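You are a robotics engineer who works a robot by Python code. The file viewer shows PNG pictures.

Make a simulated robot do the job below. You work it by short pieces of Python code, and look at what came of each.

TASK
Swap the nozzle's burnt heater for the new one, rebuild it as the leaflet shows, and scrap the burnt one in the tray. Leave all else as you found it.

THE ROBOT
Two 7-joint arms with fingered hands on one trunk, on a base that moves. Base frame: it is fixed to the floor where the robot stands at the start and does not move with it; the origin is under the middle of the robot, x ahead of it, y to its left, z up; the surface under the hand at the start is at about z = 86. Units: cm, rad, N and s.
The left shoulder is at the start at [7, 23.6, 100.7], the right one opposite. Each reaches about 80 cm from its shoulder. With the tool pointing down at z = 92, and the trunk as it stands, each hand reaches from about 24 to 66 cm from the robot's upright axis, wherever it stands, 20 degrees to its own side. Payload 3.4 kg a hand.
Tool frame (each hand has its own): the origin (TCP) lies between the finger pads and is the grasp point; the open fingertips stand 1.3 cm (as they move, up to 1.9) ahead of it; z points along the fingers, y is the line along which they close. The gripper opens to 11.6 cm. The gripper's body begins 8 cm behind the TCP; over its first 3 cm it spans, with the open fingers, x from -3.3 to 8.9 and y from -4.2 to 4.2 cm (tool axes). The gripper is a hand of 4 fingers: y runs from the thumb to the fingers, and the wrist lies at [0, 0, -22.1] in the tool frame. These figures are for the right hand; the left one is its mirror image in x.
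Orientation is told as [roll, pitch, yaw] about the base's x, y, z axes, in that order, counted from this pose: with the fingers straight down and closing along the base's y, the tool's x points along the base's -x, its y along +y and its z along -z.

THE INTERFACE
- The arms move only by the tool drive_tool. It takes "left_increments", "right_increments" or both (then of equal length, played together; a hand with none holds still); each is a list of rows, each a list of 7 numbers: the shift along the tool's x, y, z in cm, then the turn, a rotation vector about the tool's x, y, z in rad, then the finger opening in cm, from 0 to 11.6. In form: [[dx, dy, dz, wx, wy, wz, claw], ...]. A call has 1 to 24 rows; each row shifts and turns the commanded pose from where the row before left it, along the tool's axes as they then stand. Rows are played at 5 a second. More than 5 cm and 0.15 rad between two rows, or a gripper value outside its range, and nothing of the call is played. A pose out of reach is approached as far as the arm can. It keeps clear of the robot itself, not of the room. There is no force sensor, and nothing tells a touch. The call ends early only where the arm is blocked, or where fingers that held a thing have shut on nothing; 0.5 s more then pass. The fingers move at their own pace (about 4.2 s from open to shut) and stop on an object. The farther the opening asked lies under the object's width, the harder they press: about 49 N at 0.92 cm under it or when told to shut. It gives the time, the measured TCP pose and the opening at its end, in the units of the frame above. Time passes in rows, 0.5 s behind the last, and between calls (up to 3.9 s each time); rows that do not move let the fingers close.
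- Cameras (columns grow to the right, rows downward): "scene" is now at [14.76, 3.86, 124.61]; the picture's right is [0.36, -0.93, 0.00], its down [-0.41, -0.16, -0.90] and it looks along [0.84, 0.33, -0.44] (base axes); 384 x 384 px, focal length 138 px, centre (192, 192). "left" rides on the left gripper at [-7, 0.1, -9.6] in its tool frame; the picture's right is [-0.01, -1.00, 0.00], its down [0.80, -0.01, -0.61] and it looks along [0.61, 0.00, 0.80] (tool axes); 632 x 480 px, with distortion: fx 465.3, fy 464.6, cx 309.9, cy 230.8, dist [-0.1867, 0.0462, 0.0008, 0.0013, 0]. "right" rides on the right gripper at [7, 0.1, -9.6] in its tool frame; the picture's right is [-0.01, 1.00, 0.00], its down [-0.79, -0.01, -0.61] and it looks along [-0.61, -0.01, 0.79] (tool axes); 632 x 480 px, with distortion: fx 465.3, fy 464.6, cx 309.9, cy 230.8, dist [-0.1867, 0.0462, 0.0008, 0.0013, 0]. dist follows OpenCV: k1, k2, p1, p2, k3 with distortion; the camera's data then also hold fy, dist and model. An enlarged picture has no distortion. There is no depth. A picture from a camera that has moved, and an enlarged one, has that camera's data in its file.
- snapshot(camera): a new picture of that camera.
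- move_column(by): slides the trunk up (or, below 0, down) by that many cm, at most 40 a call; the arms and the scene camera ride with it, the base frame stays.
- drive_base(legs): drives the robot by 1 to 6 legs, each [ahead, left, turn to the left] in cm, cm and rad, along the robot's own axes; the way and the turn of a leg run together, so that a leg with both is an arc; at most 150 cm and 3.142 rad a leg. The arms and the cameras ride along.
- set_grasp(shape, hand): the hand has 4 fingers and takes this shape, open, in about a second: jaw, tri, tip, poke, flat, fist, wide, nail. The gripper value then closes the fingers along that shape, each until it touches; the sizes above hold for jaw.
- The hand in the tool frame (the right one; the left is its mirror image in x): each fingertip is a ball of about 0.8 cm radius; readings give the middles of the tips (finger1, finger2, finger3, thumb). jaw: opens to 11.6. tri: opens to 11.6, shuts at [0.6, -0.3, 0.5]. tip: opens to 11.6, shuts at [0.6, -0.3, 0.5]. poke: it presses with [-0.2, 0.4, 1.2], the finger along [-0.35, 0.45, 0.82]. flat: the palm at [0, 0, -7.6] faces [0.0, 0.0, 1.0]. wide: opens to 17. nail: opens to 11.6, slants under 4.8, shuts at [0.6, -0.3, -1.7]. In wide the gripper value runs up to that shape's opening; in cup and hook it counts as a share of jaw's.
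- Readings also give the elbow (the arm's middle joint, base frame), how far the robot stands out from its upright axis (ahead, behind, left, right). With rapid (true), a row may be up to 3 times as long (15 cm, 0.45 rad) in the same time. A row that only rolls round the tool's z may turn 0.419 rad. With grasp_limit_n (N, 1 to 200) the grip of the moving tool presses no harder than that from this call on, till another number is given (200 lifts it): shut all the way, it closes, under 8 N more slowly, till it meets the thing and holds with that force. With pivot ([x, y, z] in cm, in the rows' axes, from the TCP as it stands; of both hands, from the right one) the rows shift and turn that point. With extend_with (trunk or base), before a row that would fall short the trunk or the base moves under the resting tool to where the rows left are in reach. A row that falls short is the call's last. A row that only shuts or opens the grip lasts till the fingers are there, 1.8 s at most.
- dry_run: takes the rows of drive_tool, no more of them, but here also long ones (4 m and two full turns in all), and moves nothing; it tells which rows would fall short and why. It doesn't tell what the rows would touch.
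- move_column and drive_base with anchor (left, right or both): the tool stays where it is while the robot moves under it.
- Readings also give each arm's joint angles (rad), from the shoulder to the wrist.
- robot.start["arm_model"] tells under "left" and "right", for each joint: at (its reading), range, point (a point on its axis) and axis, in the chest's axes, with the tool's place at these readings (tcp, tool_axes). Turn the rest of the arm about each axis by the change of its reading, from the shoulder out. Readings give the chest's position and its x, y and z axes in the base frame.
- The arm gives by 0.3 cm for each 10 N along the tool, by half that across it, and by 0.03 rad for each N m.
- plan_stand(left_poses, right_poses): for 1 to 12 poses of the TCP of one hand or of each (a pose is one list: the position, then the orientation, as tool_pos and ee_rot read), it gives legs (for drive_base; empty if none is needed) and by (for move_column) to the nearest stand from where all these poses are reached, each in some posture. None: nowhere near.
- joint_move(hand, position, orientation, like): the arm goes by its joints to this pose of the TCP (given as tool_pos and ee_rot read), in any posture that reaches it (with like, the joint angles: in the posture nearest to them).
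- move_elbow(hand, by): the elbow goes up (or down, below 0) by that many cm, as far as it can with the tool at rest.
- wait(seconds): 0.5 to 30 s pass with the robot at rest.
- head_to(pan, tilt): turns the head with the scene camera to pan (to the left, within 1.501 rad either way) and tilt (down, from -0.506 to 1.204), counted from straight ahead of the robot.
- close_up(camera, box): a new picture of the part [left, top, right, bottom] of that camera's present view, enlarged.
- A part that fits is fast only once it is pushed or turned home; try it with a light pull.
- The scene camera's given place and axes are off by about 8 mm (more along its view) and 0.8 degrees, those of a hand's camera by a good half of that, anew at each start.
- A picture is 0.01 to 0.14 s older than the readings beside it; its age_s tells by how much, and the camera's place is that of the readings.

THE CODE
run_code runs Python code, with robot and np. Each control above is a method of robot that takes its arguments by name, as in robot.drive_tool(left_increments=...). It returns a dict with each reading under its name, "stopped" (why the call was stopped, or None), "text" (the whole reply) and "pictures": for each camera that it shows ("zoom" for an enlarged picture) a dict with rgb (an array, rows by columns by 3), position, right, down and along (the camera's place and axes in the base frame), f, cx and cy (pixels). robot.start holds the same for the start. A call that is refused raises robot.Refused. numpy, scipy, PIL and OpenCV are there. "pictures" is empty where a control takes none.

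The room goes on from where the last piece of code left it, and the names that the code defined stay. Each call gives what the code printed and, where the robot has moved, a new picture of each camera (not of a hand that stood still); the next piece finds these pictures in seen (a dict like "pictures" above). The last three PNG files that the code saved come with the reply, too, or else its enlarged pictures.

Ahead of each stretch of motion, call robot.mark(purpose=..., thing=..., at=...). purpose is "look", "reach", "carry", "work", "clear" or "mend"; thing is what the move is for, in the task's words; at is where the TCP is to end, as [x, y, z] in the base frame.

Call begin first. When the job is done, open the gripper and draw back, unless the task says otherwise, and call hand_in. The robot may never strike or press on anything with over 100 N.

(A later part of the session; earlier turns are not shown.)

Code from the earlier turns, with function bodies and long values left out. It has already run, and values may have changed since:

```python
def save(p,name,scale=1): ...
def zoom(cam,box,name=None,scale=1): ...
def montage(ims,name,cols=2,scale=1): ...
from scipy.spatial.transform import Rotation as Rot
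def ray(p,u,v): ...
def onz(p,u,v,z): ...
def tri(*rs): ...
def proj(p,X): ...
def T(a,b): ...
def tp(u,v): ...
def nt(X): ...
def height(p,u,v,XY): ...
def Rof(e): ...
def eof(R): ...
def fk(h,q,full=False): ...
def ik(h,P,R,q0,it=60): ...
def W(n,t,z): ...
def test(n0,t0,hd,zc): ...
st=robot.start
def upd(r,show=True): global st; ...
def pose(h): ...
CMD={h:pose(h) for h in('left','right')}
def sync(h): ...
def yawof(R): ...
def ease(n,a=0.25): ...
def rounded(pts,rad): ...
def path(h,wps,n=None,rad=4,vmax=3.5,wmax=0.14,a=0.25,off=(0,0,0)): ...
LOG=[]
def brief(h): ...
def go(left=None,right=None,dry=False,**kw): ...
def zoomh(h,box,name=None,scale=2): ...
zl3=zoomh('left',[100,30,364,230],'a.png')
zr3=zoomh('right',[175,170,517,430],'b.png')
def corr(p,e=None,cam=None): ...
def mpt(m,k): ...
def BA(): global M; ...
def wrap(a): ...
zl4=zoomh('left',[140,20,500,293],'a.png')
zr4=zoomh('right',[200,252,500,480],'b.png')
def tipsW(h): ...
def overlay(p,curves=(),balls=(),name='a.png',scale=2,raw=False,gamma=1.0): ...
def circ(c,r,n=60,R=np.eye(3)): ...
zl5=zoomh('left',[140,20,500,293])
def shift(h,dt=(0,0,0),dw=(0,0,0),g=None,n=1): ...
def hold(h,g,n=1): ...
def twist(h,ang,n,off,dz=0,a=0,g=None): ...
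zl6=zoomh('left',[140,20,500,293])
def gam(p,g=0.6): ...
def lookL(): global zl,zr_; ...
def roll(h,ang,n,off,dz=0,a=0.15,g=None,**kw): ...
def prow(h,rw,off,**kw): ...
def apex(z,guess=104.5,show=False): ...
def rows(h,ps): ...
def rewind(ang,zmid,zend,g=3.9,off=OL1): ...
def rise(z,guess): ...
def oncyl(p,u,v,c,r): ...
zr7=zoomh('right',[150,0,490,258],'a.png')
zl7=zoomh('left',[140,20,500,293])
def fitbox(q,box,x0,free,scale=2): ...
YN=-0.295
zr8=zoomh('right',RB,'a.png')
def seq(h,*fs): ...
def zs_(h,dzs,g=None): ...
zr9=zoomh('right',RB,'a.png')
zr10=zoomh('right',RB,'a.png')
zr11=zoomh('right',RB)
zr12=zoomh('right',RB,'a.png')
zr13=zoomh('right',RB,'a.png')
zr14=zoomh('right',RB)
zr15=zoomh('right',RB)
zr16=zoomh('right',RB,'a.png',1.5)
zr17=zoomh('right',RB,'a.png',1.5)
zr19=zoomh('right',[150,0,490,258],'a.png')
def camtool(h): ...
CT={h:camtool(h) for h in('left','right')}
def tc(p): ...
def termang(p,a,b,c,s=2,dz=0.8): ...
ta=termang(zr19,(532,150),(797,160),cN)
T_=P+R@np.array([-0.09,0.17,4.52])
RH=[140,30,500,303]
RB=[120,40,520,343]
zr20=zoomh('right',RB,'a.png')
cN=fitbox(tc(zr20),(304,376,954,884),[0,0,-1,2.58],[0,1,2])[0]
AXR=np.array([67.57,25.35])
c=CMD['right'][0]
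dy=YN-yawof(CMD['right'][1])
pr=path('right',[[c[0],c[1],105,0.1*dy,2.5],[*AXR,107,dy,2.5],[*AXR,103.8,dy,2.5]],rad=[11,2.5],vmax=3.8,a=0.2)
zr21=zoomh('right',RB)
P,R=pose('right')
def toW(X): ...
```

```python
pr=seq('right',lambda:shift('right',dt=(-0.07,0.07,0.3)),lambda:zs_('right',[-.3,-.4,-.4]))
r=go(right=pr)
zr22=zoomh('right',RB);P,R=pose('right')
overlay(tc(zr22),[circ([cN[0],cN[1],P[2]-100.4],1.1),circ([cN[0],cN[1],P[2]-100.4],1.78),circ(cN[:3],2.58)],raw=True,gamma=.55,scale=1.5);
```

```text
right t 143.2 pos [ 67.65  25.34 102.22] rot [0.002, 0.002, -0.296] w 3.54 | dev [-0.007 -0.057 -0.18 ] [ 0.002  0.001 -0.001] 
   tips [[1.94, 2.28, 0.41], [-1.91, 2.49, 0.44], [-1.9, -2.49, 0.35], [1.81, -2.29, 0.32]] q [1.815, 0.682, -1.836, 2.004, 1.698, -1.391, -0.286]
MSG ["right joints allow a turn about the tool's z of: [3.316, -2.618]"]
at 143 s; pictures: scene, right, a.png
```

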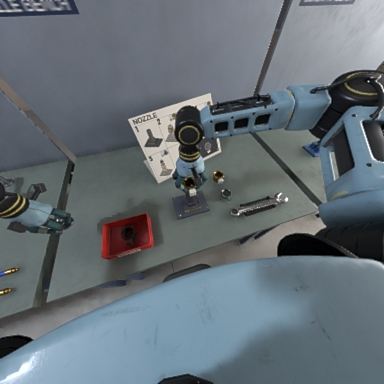

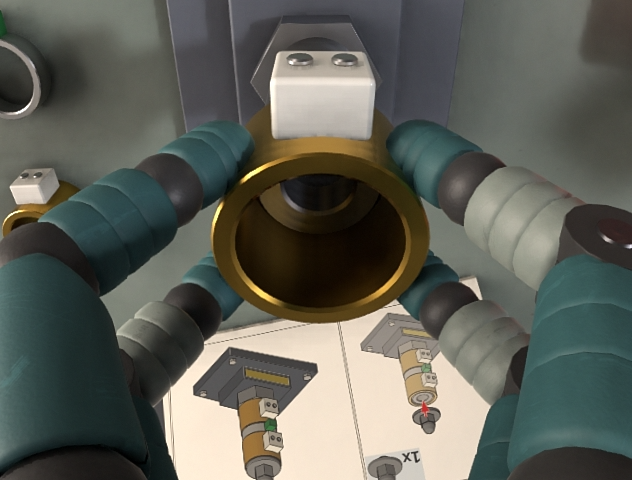

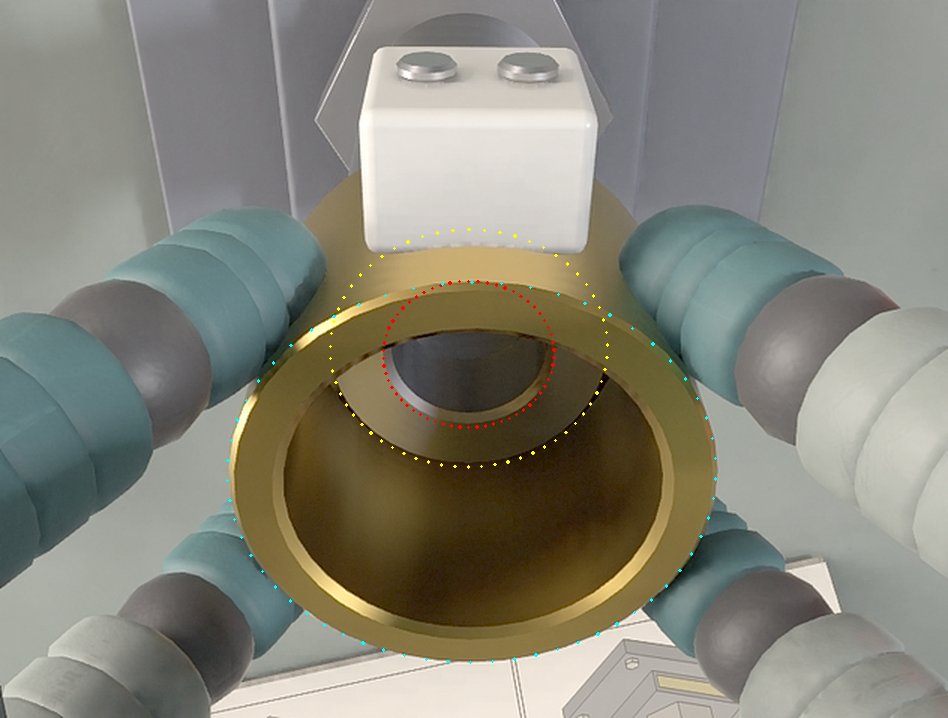

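```python
c=CMD['right'][0]
pr=path('right',[[c[0]-0.04,c[1],94.05,0,2.5]],n=9,a=0.3)
r=go(right=pr);zr23=zoomh('right',RB)
if pose('right')[0][2]<94.5:
    robot.mark(purpose='clear',thing='new heater',at=[float(x) for x in CMD['right'][0]])
    r=go(right=hold('right',5.8))
zr24=zoomh('right',RB);montage([gam(zr23,.7),gam(zr24,.7)],'a.png',2,1.5)
zoomh('scene',[169,175,213,219],'b.png',2.5);
```

```text
right t 145.6 pos [67.58 25.33 94.16] rot [0.002, 0.0, -0.296] w 3.54 | dev [-0.037 -0.067  0.11 ] [ 0.002 -0.001 -0.001] 
   tips [[1.94, 2.28, 0.41], [-1.85, 2.33, 0.43], [-1.9, -2.49, 0.35], [1.81, -2.29, 0.32]] q [1.663, 0.641, -1.944, 1.951, 1.52, -1.244, -0.265]
MSG ["right joints allow a turn about the tool's z of: [3.316, -2.618]"]
right t 146.9 pos [67.69 25.38 93.98] rot [0.002, 0.0, -0.296] w 5.83 | dev [ 0.073 -0.017 -0.07 ] [ 0.002 -0.001 -0.001] 
   tips [[1.83, 3.72, 0.52], [-1.85, 3.69, 0.52], [-1.91, -3.79, 0.51], [1.79, -3.7, 0.5]] q [1.663, 0.641, -1.944, 1.951, 1.52, -1.244, -0.265]
MSG ["right joints allow a turn about the tool's z of: [3.316, -2.618]"]
at 147 s; pictures: scene, right, a.png, b.png
```

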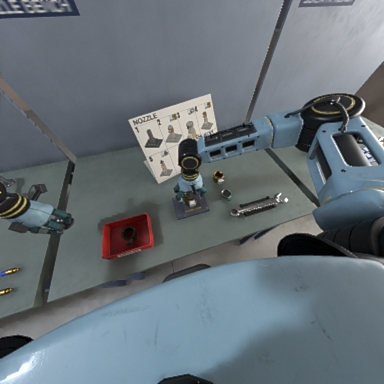

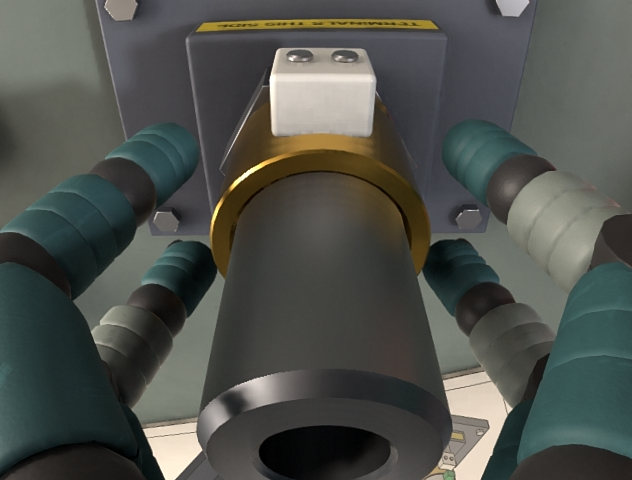

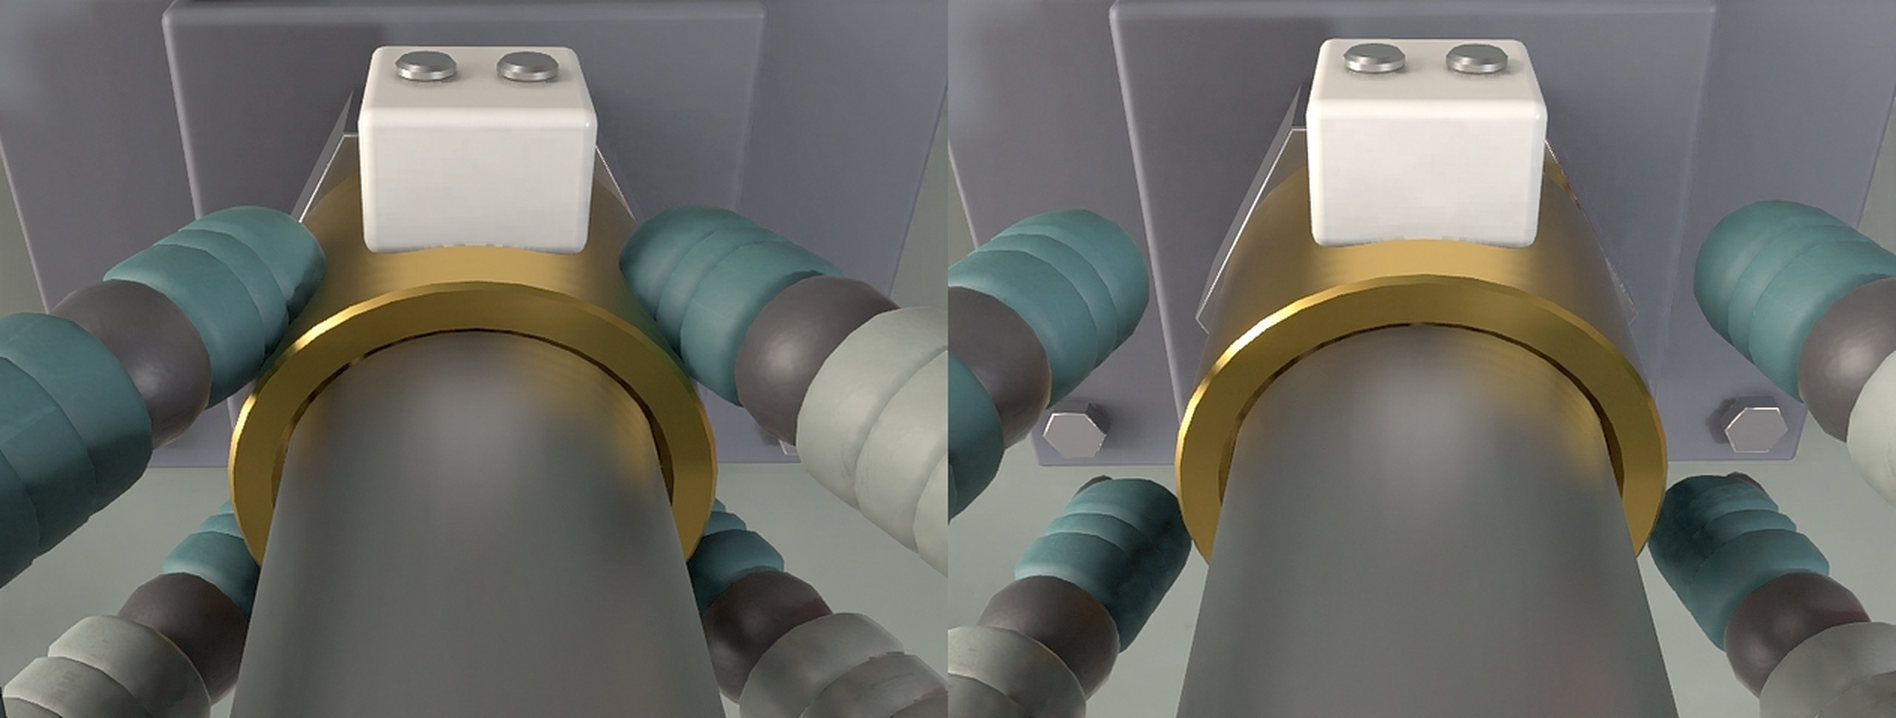

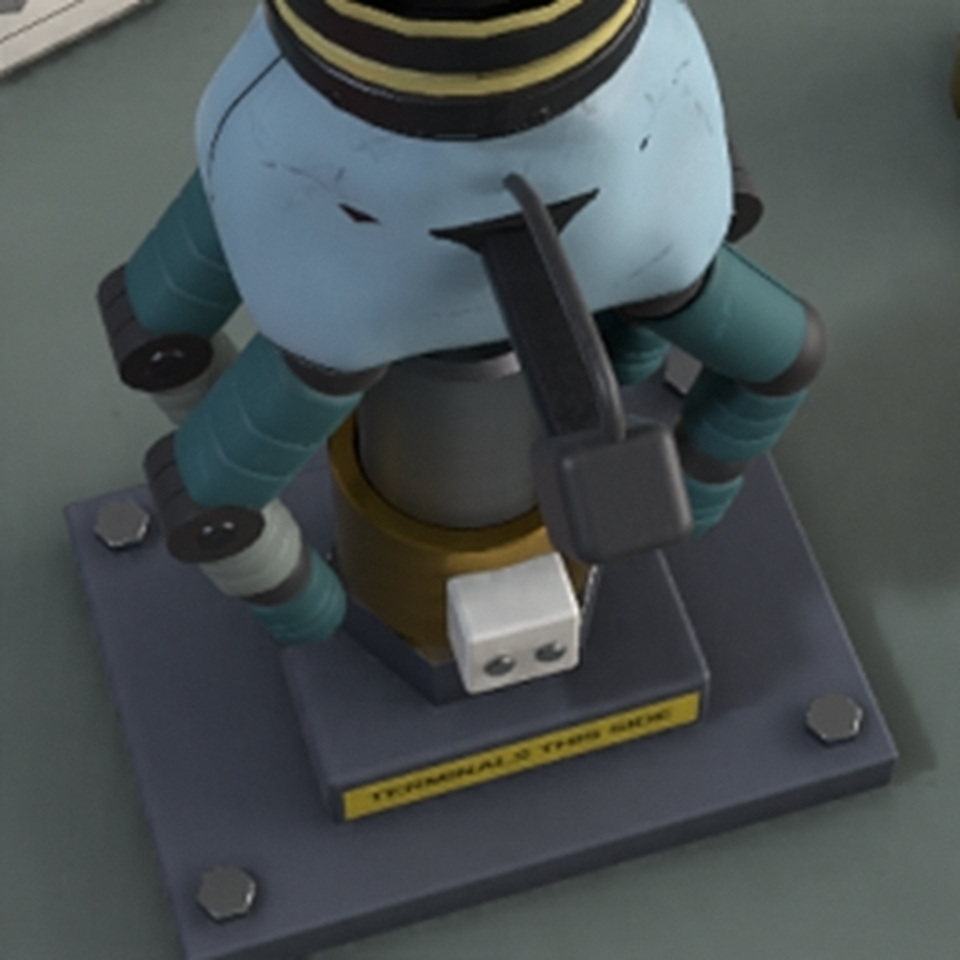

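```python
robot.mark(purpose='reach',thing='sensor ring',at=[62.44,7.82,87.35])
c=CMD['right'][0];T_=np.array([62.46,7.84])
pr=path('right',[[c[0],c[1],105,0,5.8],[*T_,103,0,5.8],[*T_,87.5,0,5.8]],rad=[3,9],vmax=3.8,a=0.25)
print(len(pr),[np.round(nt(p[0]),1).tolist() for p in pr])
r=go(right=pr);zr25=zoomh('right',RB);montage([gam(zr14,.7),gam(zr25,.7)],'a.png',2,1.5)
```

```text
14 [[57.8, 43.3, 95.1], [57.8, 43.3, 97.1], [57.8, 43.3, 100.2], [57.8, 42.9, 103.7], [57.8, 39.7, 104.6], [57.8, 36.2, 104.2], [57.8, 32.7, 103.8], [57.8, 29.4, 102.7], [57.8, 26.7, 100.4], [57.8, 25.3, 97.2], [57.8, 25.0, 93.6], [57.8, 25.0, 90.6], [57.8, 25.0, 88.5], [57.8, 25.0, 87.5]]
right t 150.7 pos [62.22  7.67 87.43] rot [0.004, 0.002, -0.296] w 5.83 | dev [-0.24 -0.17 -0.07] [ 0.004  0.001 -0.001] 
   tips [[1.83, 3.72, 0.52], [-1.85, 3.69, 0.52], [-1.91, -3.79, 0.51], [1.79, -3.7, 0.5]] q [1.557, 1.143, -2.037, 1.939, 1.382, -1.127, -0.731]
MSG ["right joints allow a turn about the tool's z of: [3.665, -2.269]"]
at 151 s; pictures: scene, right, a.png
```

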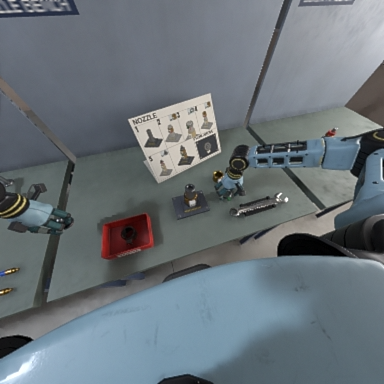

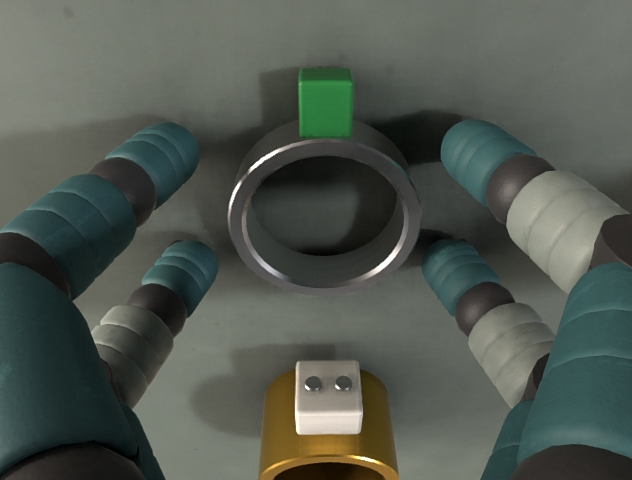

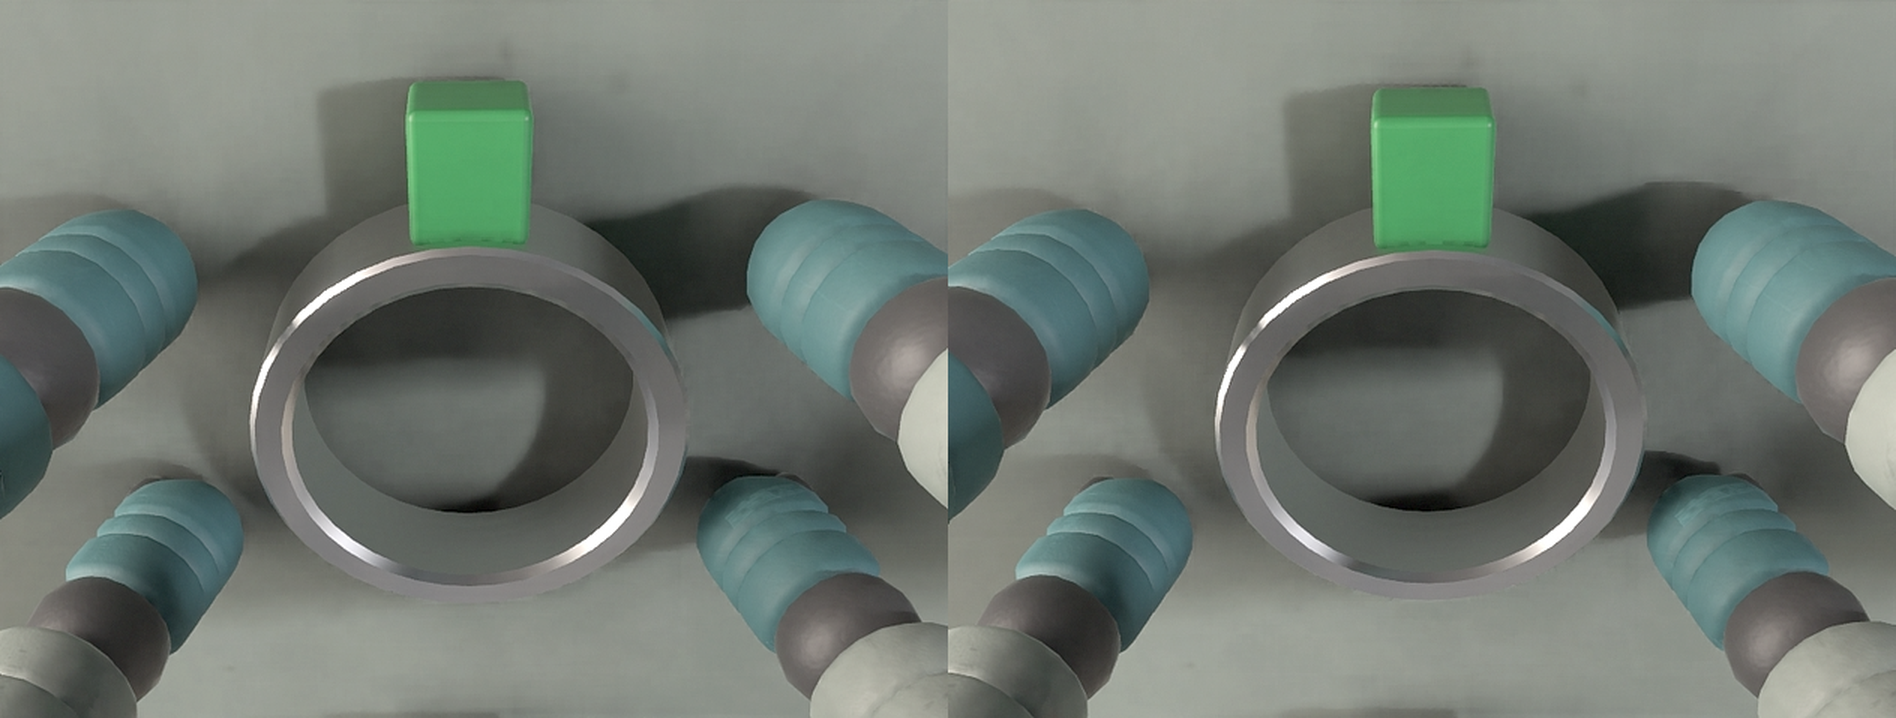

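```python
pr=shift('right',dt=(-0.14,0.13,0.14),g=5.0);pr+=[(pr[-1][0],pr[-1][1],2.3)]
r=go(right=pr,grasp_limit_n=15);G_ring2=pose('right');zr26=zoomh('right',RB)
assert 3.1<st['right_grip_width']<3.8
AXC=np.array([67.65,25.40])
robot.mark(purpose='carry',thing='sensor ring',at=[*map(float,AXR),96.35])
c=CMD['right'][0]
pr=path('right',[[c[0],c[1],103.5,0,2.3],[*AXC,105,0,2.3],[*AXC,102.2,0,2.3]],rad=[9,2.5],vmax=3.6,a=0.25)
r=go(right=pr)
zr27=zoomh('right',RB);P,R=pose('right')
cR=fitbox(tc(zr13),(327,336,920,810),[0,0,-.2,2.5],[0,1,2])[0];print(cR)
overlay(tc(zr27),[circ([cR[0],cR[1],P[2]-100.4],1.1),circ([cR[0],cR[1],P[2]-100.4],1.78),circ([cR[0],cR[1],cR[2]+1.2],2.04),circ(cR[:3],2.5)],raw=True,gamma=.6);
```

```text
right t 152.1 pos [62.63  7.93 87.33] rot [0.004, 0.0, -0.296] w 3.43 | dev [-0.002  0.006 -0.03 ] [ 0.004 -0.001 -0.001] 
   tips [[1.87, 2.28, 0.37], [-1.87, 2.33, 0.43], [-1.89, -2.32, 0.34], [1.91, -2.28, 0.32]] q [1.553, 1.133, -2.035, 1.929, 1.384, -1.124, -0.731]
MSG ["right joints allow a turn about the tool's z of: [3.665, -2.269]"]
right t 155.0 pos [ 67.69  25.37 101.97] rot [0.0, 0.002, -0.296] w 3.4 | dev [ 0.04 -0.03 -0.23] [ 0.001  0.002 -0.001] 
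   tips [[1.87, 2.28, 0.37], [-1.87, 2.33, 0.43], [-1.89, -2.32, 0.34], [1.91, -2.28, 0.32]] q [1.813, 0.675, -1.838, 1.995, 1.696, -1.389, -0.288]
MSG ["right joints allow a turn about the tool's z of: [3.316, -2.618]"]
[ 0.045 -0.036 -0.166  2.5  ]
at 155 s; pictures: scene, right, a.png
```

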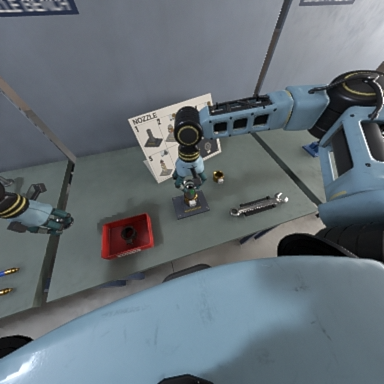

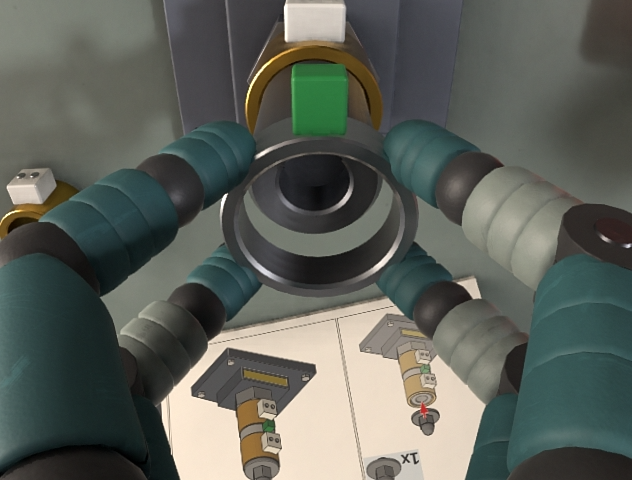

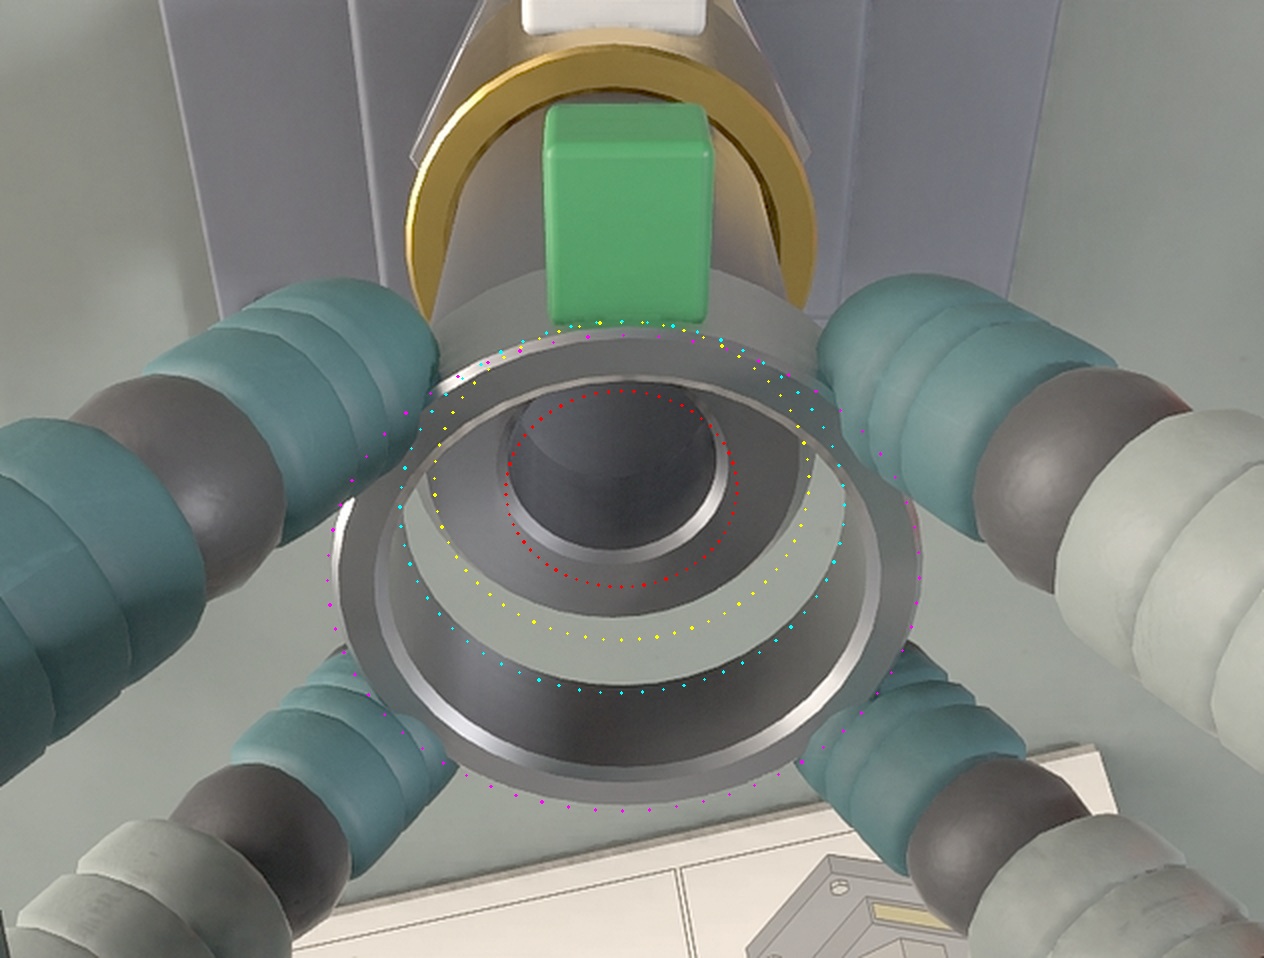

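```python
cR=fitbox(tc(zr27),(332,328,924,804),[0,0,-.2,2.5],[0,1,2])[0]
cP=fitbox(tc(zr27),(497,None,729,562),[0,0,P[2]-100.3,1.1],[0,1,3])[0];print(cR,cP)
d=cP[:2]-cR[:2];print(d)
pr=seq('right',lambda:shift('right',dt=(*np.clip(d,-.2,.2),0.2)),lambda:zs_('right',[-.3,-.35,-.35]))
r=go(right=pr)
zr28=zoomh('right',RB);P,R=pose('right')
overlay(tc(zr28),[circ([cR[0],cR[1],P[2]-100.35],1.1),circ([cR[0],cR[1],P[2]-100.35],1.78),circ(cR[:3],2.5)],raw=True,gamma=.6,scale=1.5);
```

```text
[ 0.085  0.002 -0.121  2.5  ] [ 0.279 -0.115  1.67   1.099]
[ 0.194 -0.117]
right t 157.2 pos [ 67.28  25.41 100.91] rot [0.002, -0.002, -0.296] w 3.43 | dev [-0.15   0.066 -0.09 ] [ 0.001 -0.002 -0.001] 
   tips [[1.92, 2.25, 0.41], [-1.87, 2.33, 0.43], [-1.89, -2.32, 0.34], [1.91, -2.28, 0.32]] q [1.792, 0.682, -1.854, 2.011, 1.665, -1.367, -0.276]
MSG ["right joints allow a turn about the tool's z of: [3.316, -2.618]"]
at 157 s; pictures: scene, right, a.png
```

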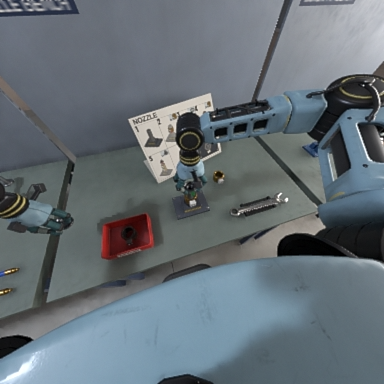

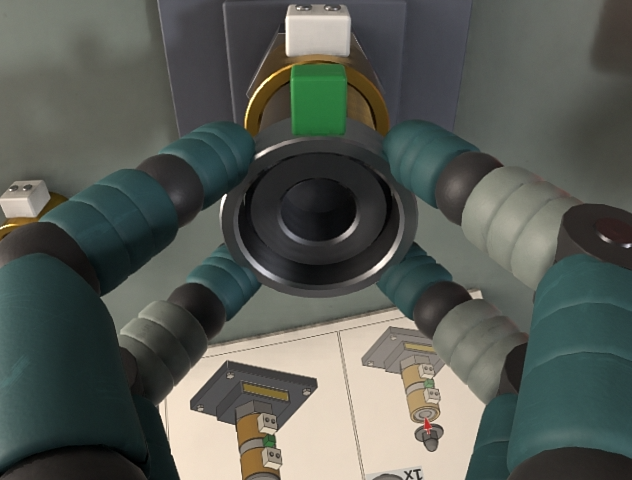

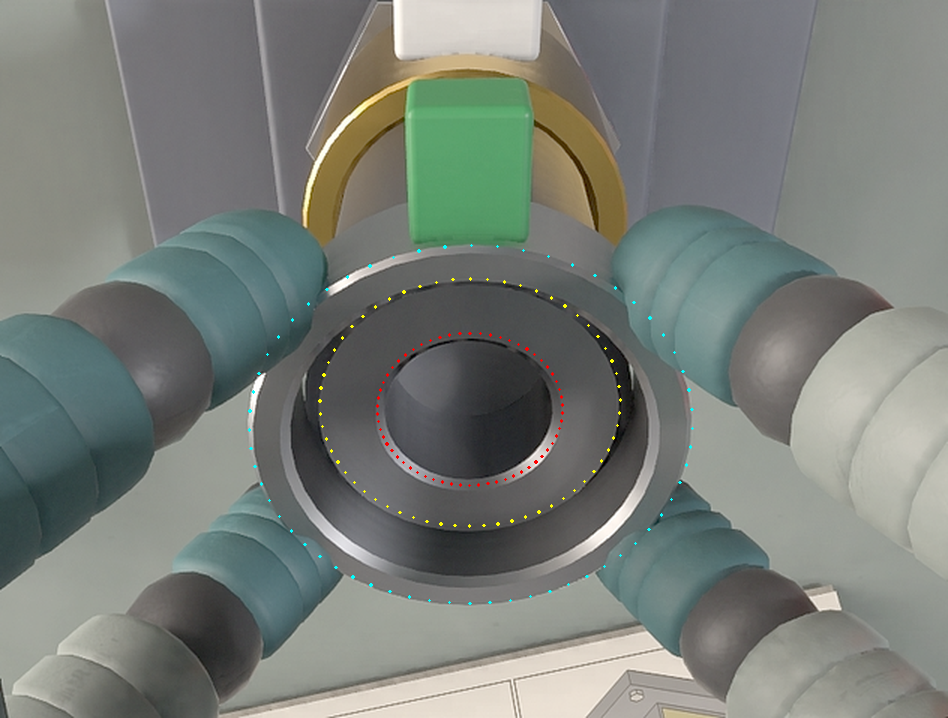

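```python
c=CMD['right'][0]
pr=seq('right',lambda:shift('right',dt=(-0.09,-0.02,0.4)),lambda:zs_('right',[-.7,-.9,-.9,-.8,-.6,-.35,-.15]))
r=go(right=pr);zr29=zoomh('right',RB)
if pose('right')[0][2]<96.65:
    robot.mark(purpose='clear',thing='sensor ring',at=[float(x) for x in CMD['right'][0]])
    r=go(right=hold('right',5.8))
zr30=zoomh('right',RB);montage([gam(zr29,.7),gam(zr30,.7)],'a.png',2,1.5)
zoomh('scene',[169,172,213,216],'b.png',2.5);
```

```text
right t 159.4 pos [67.51 25.37 96.29] rot [0.003, 0.001, -0.297] w 3.41 | dev [-0.001  0.071  0.09 ] [ 0.003  0.    -0.002] 
   tips [[1.92, 2.25, 0.41], [-1.87, 2.33, 0.43], [-1.89, -2.32, 0.34], [1.91, -2.28, 0.32]] q [1.735, 0.658, -1.929, 1.986, 1.585, -1.279, -0.267]
MSG ["right joints allow a turn about the tool's z of: [3.142, -2.618]"]
right t 160.6 pos [67.42 25.33 96.03] rot [0.001, 0.002, -0.296] w 5.81 | dev [-0.091  0.031 -0.17 ] [ 0.002  0.002 -0.001] 
   tips [[1.94, 3.65, 0.33], [-1.92, 3.8, 0.4], [-1.91, -3.86, 0.41], [1.94, -3.66, 0.43]] q [1.731, 0.656, -1.932, 1.986, 1.583, -1.278, -0.265]
MSG ["right joints allow a turn about the tool's z of: [3.142, -2.618]"]
at 161 s; pictures: scene, right, a.png, b.png
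```

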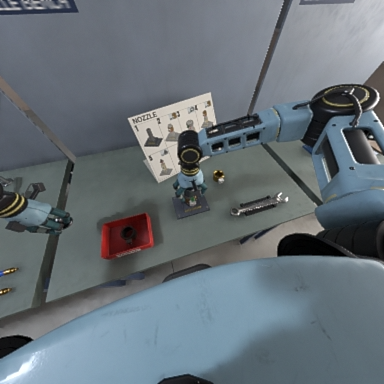

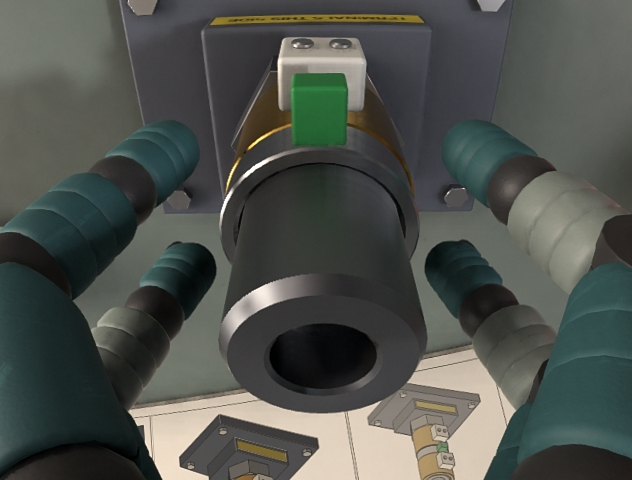

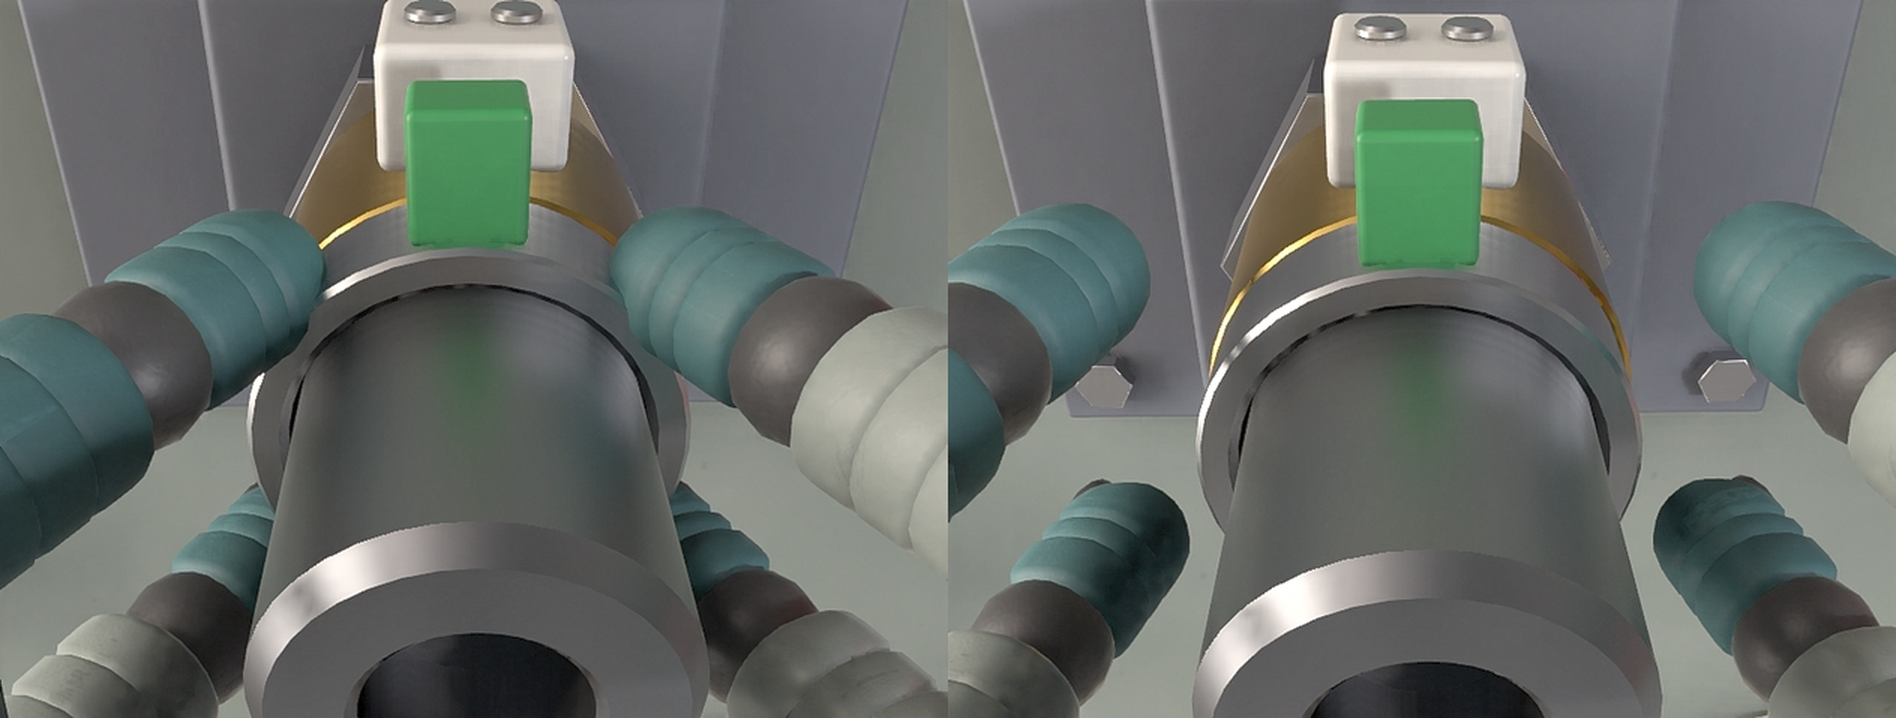

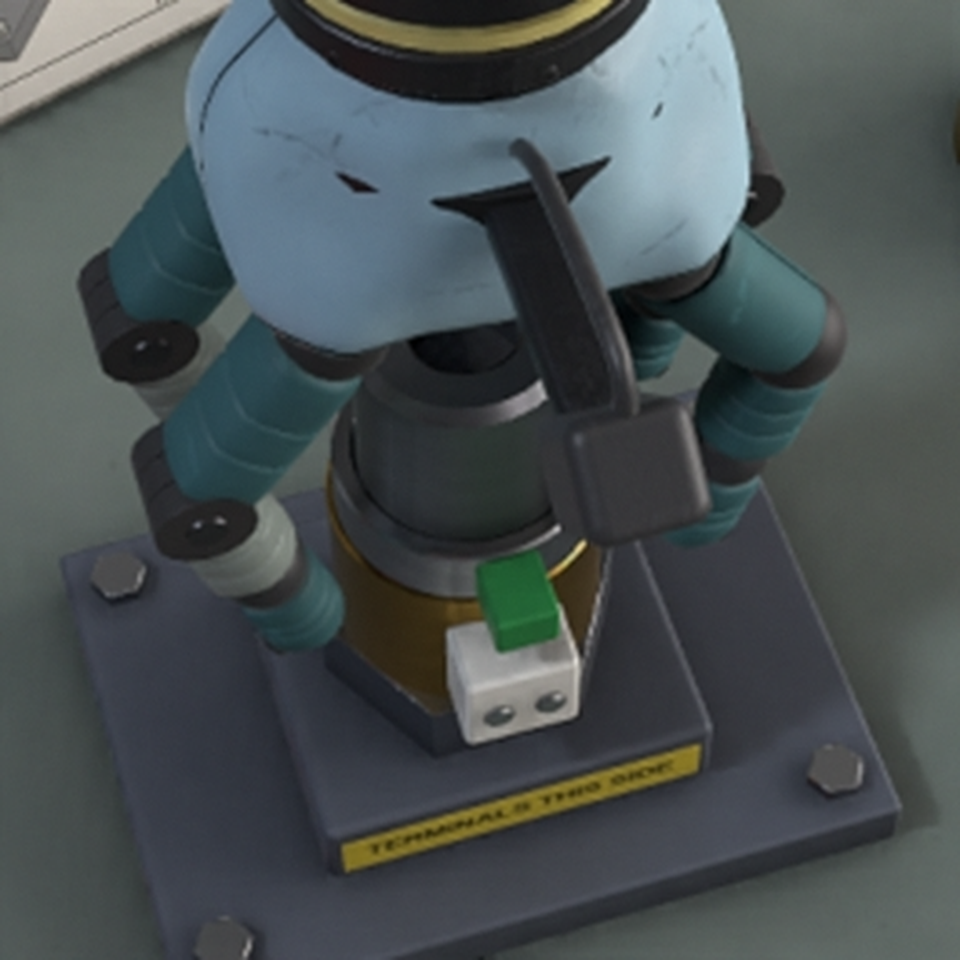

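```python
T_=np.array([72.33,5.16])
robot.mark(purpose='reach',thing='upper heater',at=[72.28,5.1,88.95])
c=CMD['right'][0]
pr=path('right',[[c[0],c[1],105,0,5.8],[*T_,103,0,5.8],[*T_,89.05,0,5.8]],rad=[3,9],vmax=3.8,a=0.25)
r=go(right=pr);zr31=zoomh('right',RH);montage([gam(zr10,.8),gam(zr31,.8)],'a.png',2,1.5)
```

```text
right t 163.7 pos [72.19  5.15 88.95] rot [0.003, 0.002, -0.296] w 5.79 | dev [-0.14 -0.01 -0.1 ] [ 0.003  0.001 -0.001] 
   tips [[1.94, 3.65, 0.33], [-1.92, 3.8, 0.4], [-1.86, -3.71, 0.44], [1.94, -3.66, 0.43]] q [1.55, 0.871, -1.946, 1.496, 1.59, -1.178, -0.948]
MSG ["right joints allow a turn about the tool's z of: [3.84, -1.92]"]
at 164 s; pictures: scene, right, a.png
```

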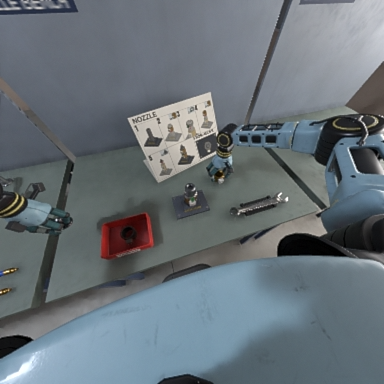

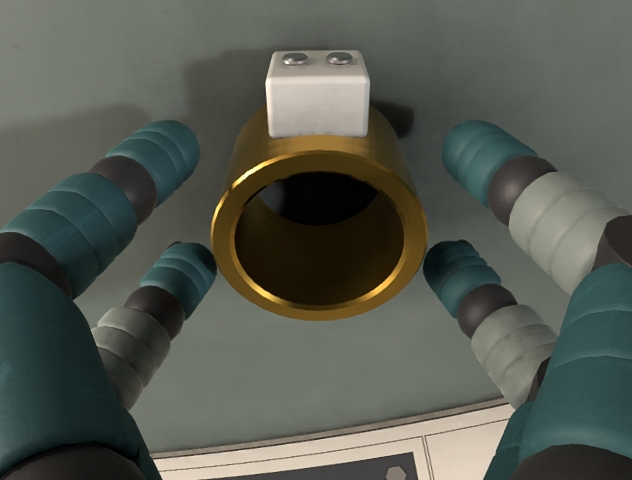

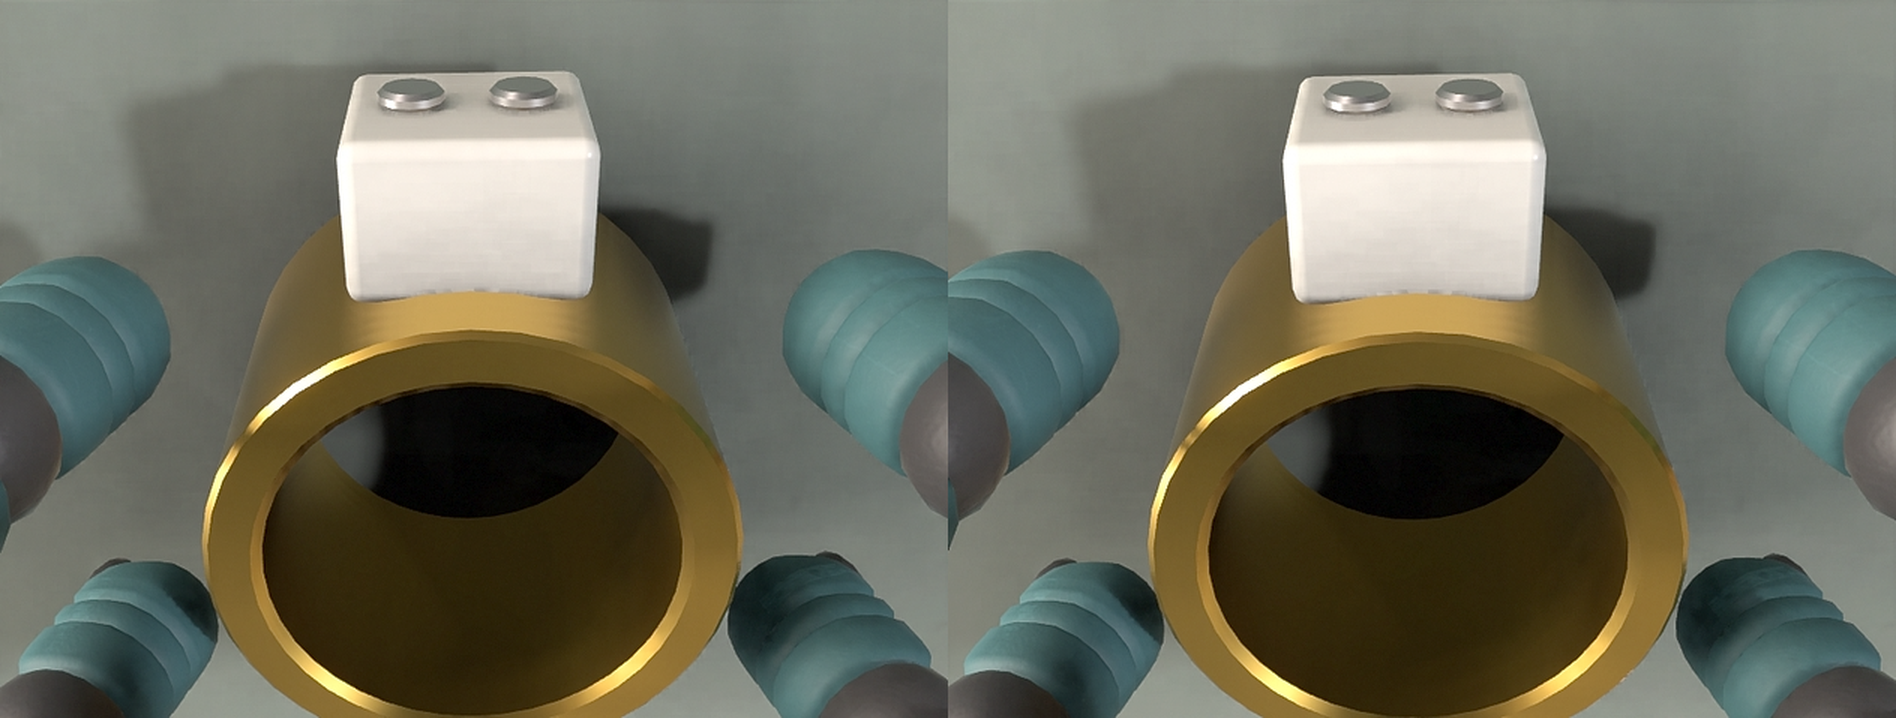

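```python
r=go(right=hold('right',2.5),grasp_limit_n=20)
assert 3.2<st['right_grip_width']<3.9
AXC=np.array([67.56,25.36])
robot.mark(purpose='carry',thing='upper heater',at=[*map(float,AXR),99.35])
c=CMD['right'][0]
pr=path('right',[[c[0],c[1],105,0,2.5],[*AXC,106.8,0,2.5],[*AXC,103.85,0,2.5]],rad=[9,2.5],vmax=3.6,a=0.25)
r=go(right=pr)
zr32=zoomh('right',RB);P,R=pose('right');cU=np.array([0.11,-0.01,-0.98])
overlay(tc(zr32),[circ([cU[0],cU[1],P[2]-100.35],1.1),circ([cU[0],cU[1],P[2]-100.35],1.78),circ([cU[0],cU[1],cU[2]+3.6],2.02),circ(cU[:3],2.58)],raw=True,gamma=.55);
```

```text
right t 165.9 pos [72.31  5.31 88.85] rot [0.001, 0.002, -0.296] w 3.37 | dev [-0.02  0.15 -0.2 ] [ 0.002  0.002 -0.001] 
   tips [[1.88, 2.44, 0.42], [-1.85, 2.57, 0.34], [-1.91, -2.38, 0.41], [1.84, -2.17, 0.41]] q [1.557, 0.862, -1.969, 1.491, 1.597, -1.161, -0.946]
MSG ["right joints allow a turn about the tool's z of: [3.84, -1.92]"]
right t 168.6 pos [ 67.57  25.3  104.01] rot [-0.001, 0.0, -0.296] w 3.37 | dev [ 0.01 -0.06  0.16] [-0.001  0.    -0.001] 
   tips [[1.88, 2.44, 0.42], [-1.85, 2.57, 0.34], [-1.91, -2.38, 0.41], [1.84, -2.17, 0.41]] q [1.859, 0.684, -1.817, 2.002, 1.747, -1.422, -0.291]
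MSG ["right joints allow a turn about the tool's z of: [3.316, -2.618]"]
at 169 s; pictures: scene, right, a.png
```

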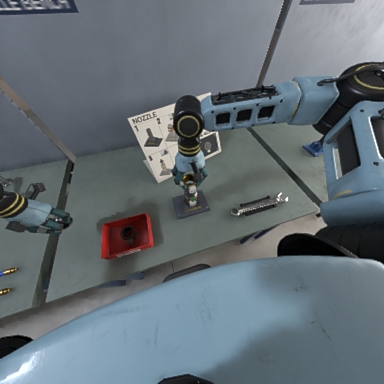

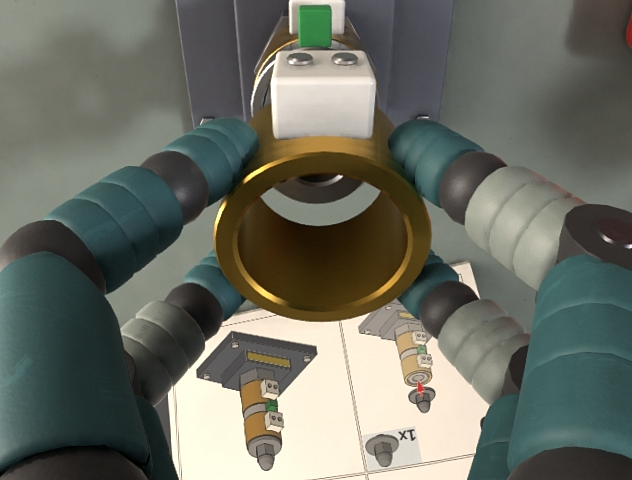

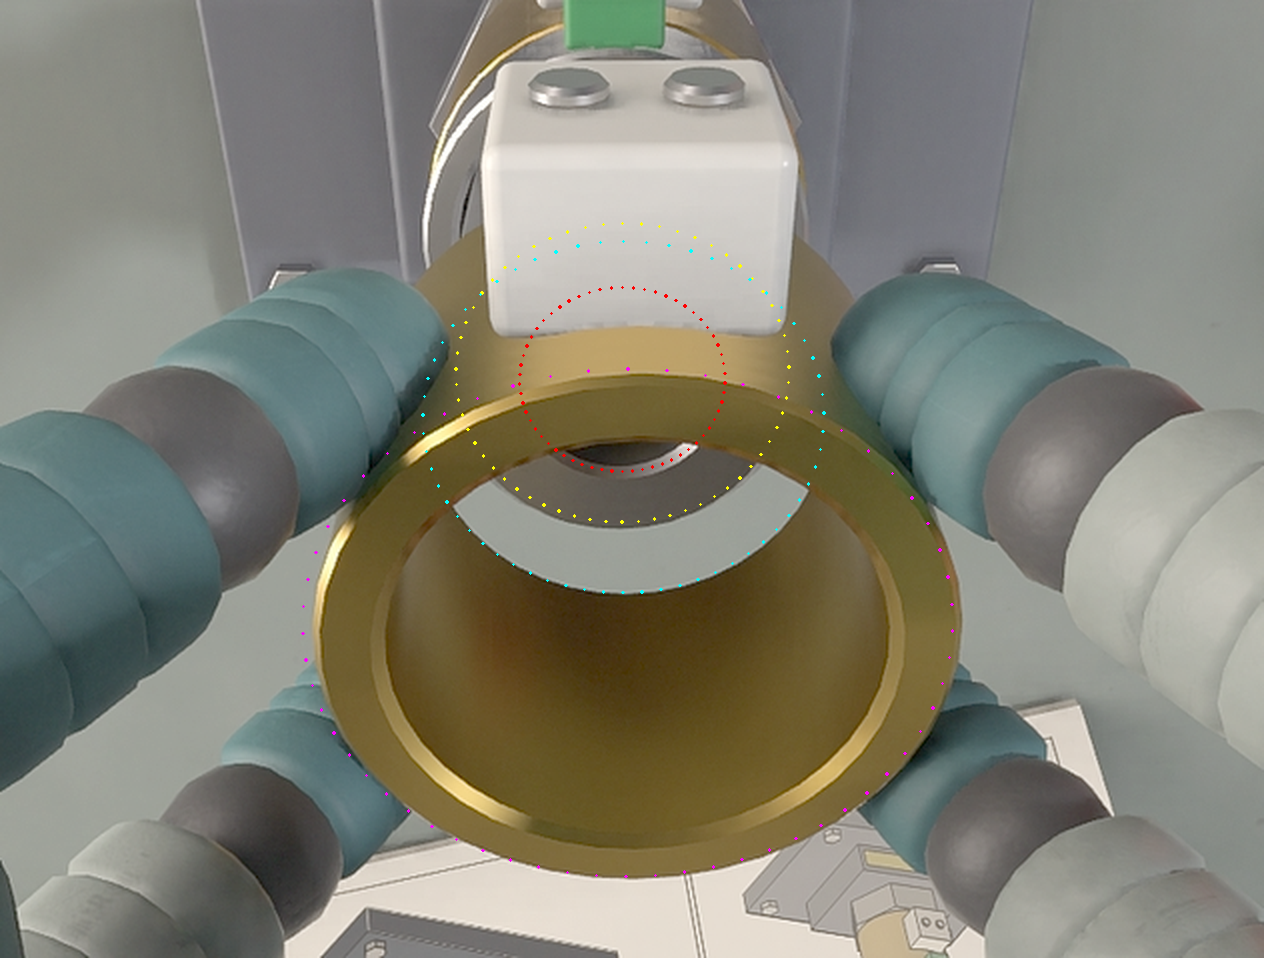

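```python
pr=seq('right',lambda:shift('right',dt=(-0.02,-0.12,0.35)),lambda:zs_('right',[-.35,-.4,-.4]))
r=go(right=pr)
if pose('right')[0][2]<102.65:
    r=go(right=zs_('right',[-.5,-.8,-.8,-.55,-.3,-.15]))
zr33=zoomh('right',RB,'a.png',1.5);zoomh('scene',[169,168,213,212],'b.png',2.5);
```

```text
right t 170.8 pos [ 67.56  25.28 102.37] rot [0.001, 0.0, -0.296] w 3.36 | dev [0.016 0.041 0.02 ] [ 0.001 -0.    -0.001] 
   tips [[1.96, 2.38, 0.33], [-1.85, 2.57, 0.34], [-1.91, -2.38, 0.41], [1.84, -2.17, 0.41]] q [1.826, 0.689, -1.836, 2.005, 1.707, -1.395, -0.291]
MSG ["right joints allow a turn about the tool's z of: [3.316, -2.618]"]
right t 172.6 pos [67.46 25.27 99.32] rot [0.001, 0.0, -0.296] w 3.36 | dev [-0.084  0.031  0.07 ] [ 0.001 -0.    -0.001] 
   tips [[1.96, 2.38, 0.33], [-1.95, 2.38, 0.43], [-1.91, -2.38, 0.41], [2.0, -2.16, 0.34]] q [1.789, 0.674, -1.892, 2.0, 1.651, -1.33, -0.281]
MSG ["right joints allow a turn about the tool's z of: [3.316, -2.618]"]
at 173 s; pictures: scene, right, a.png, b.png
```

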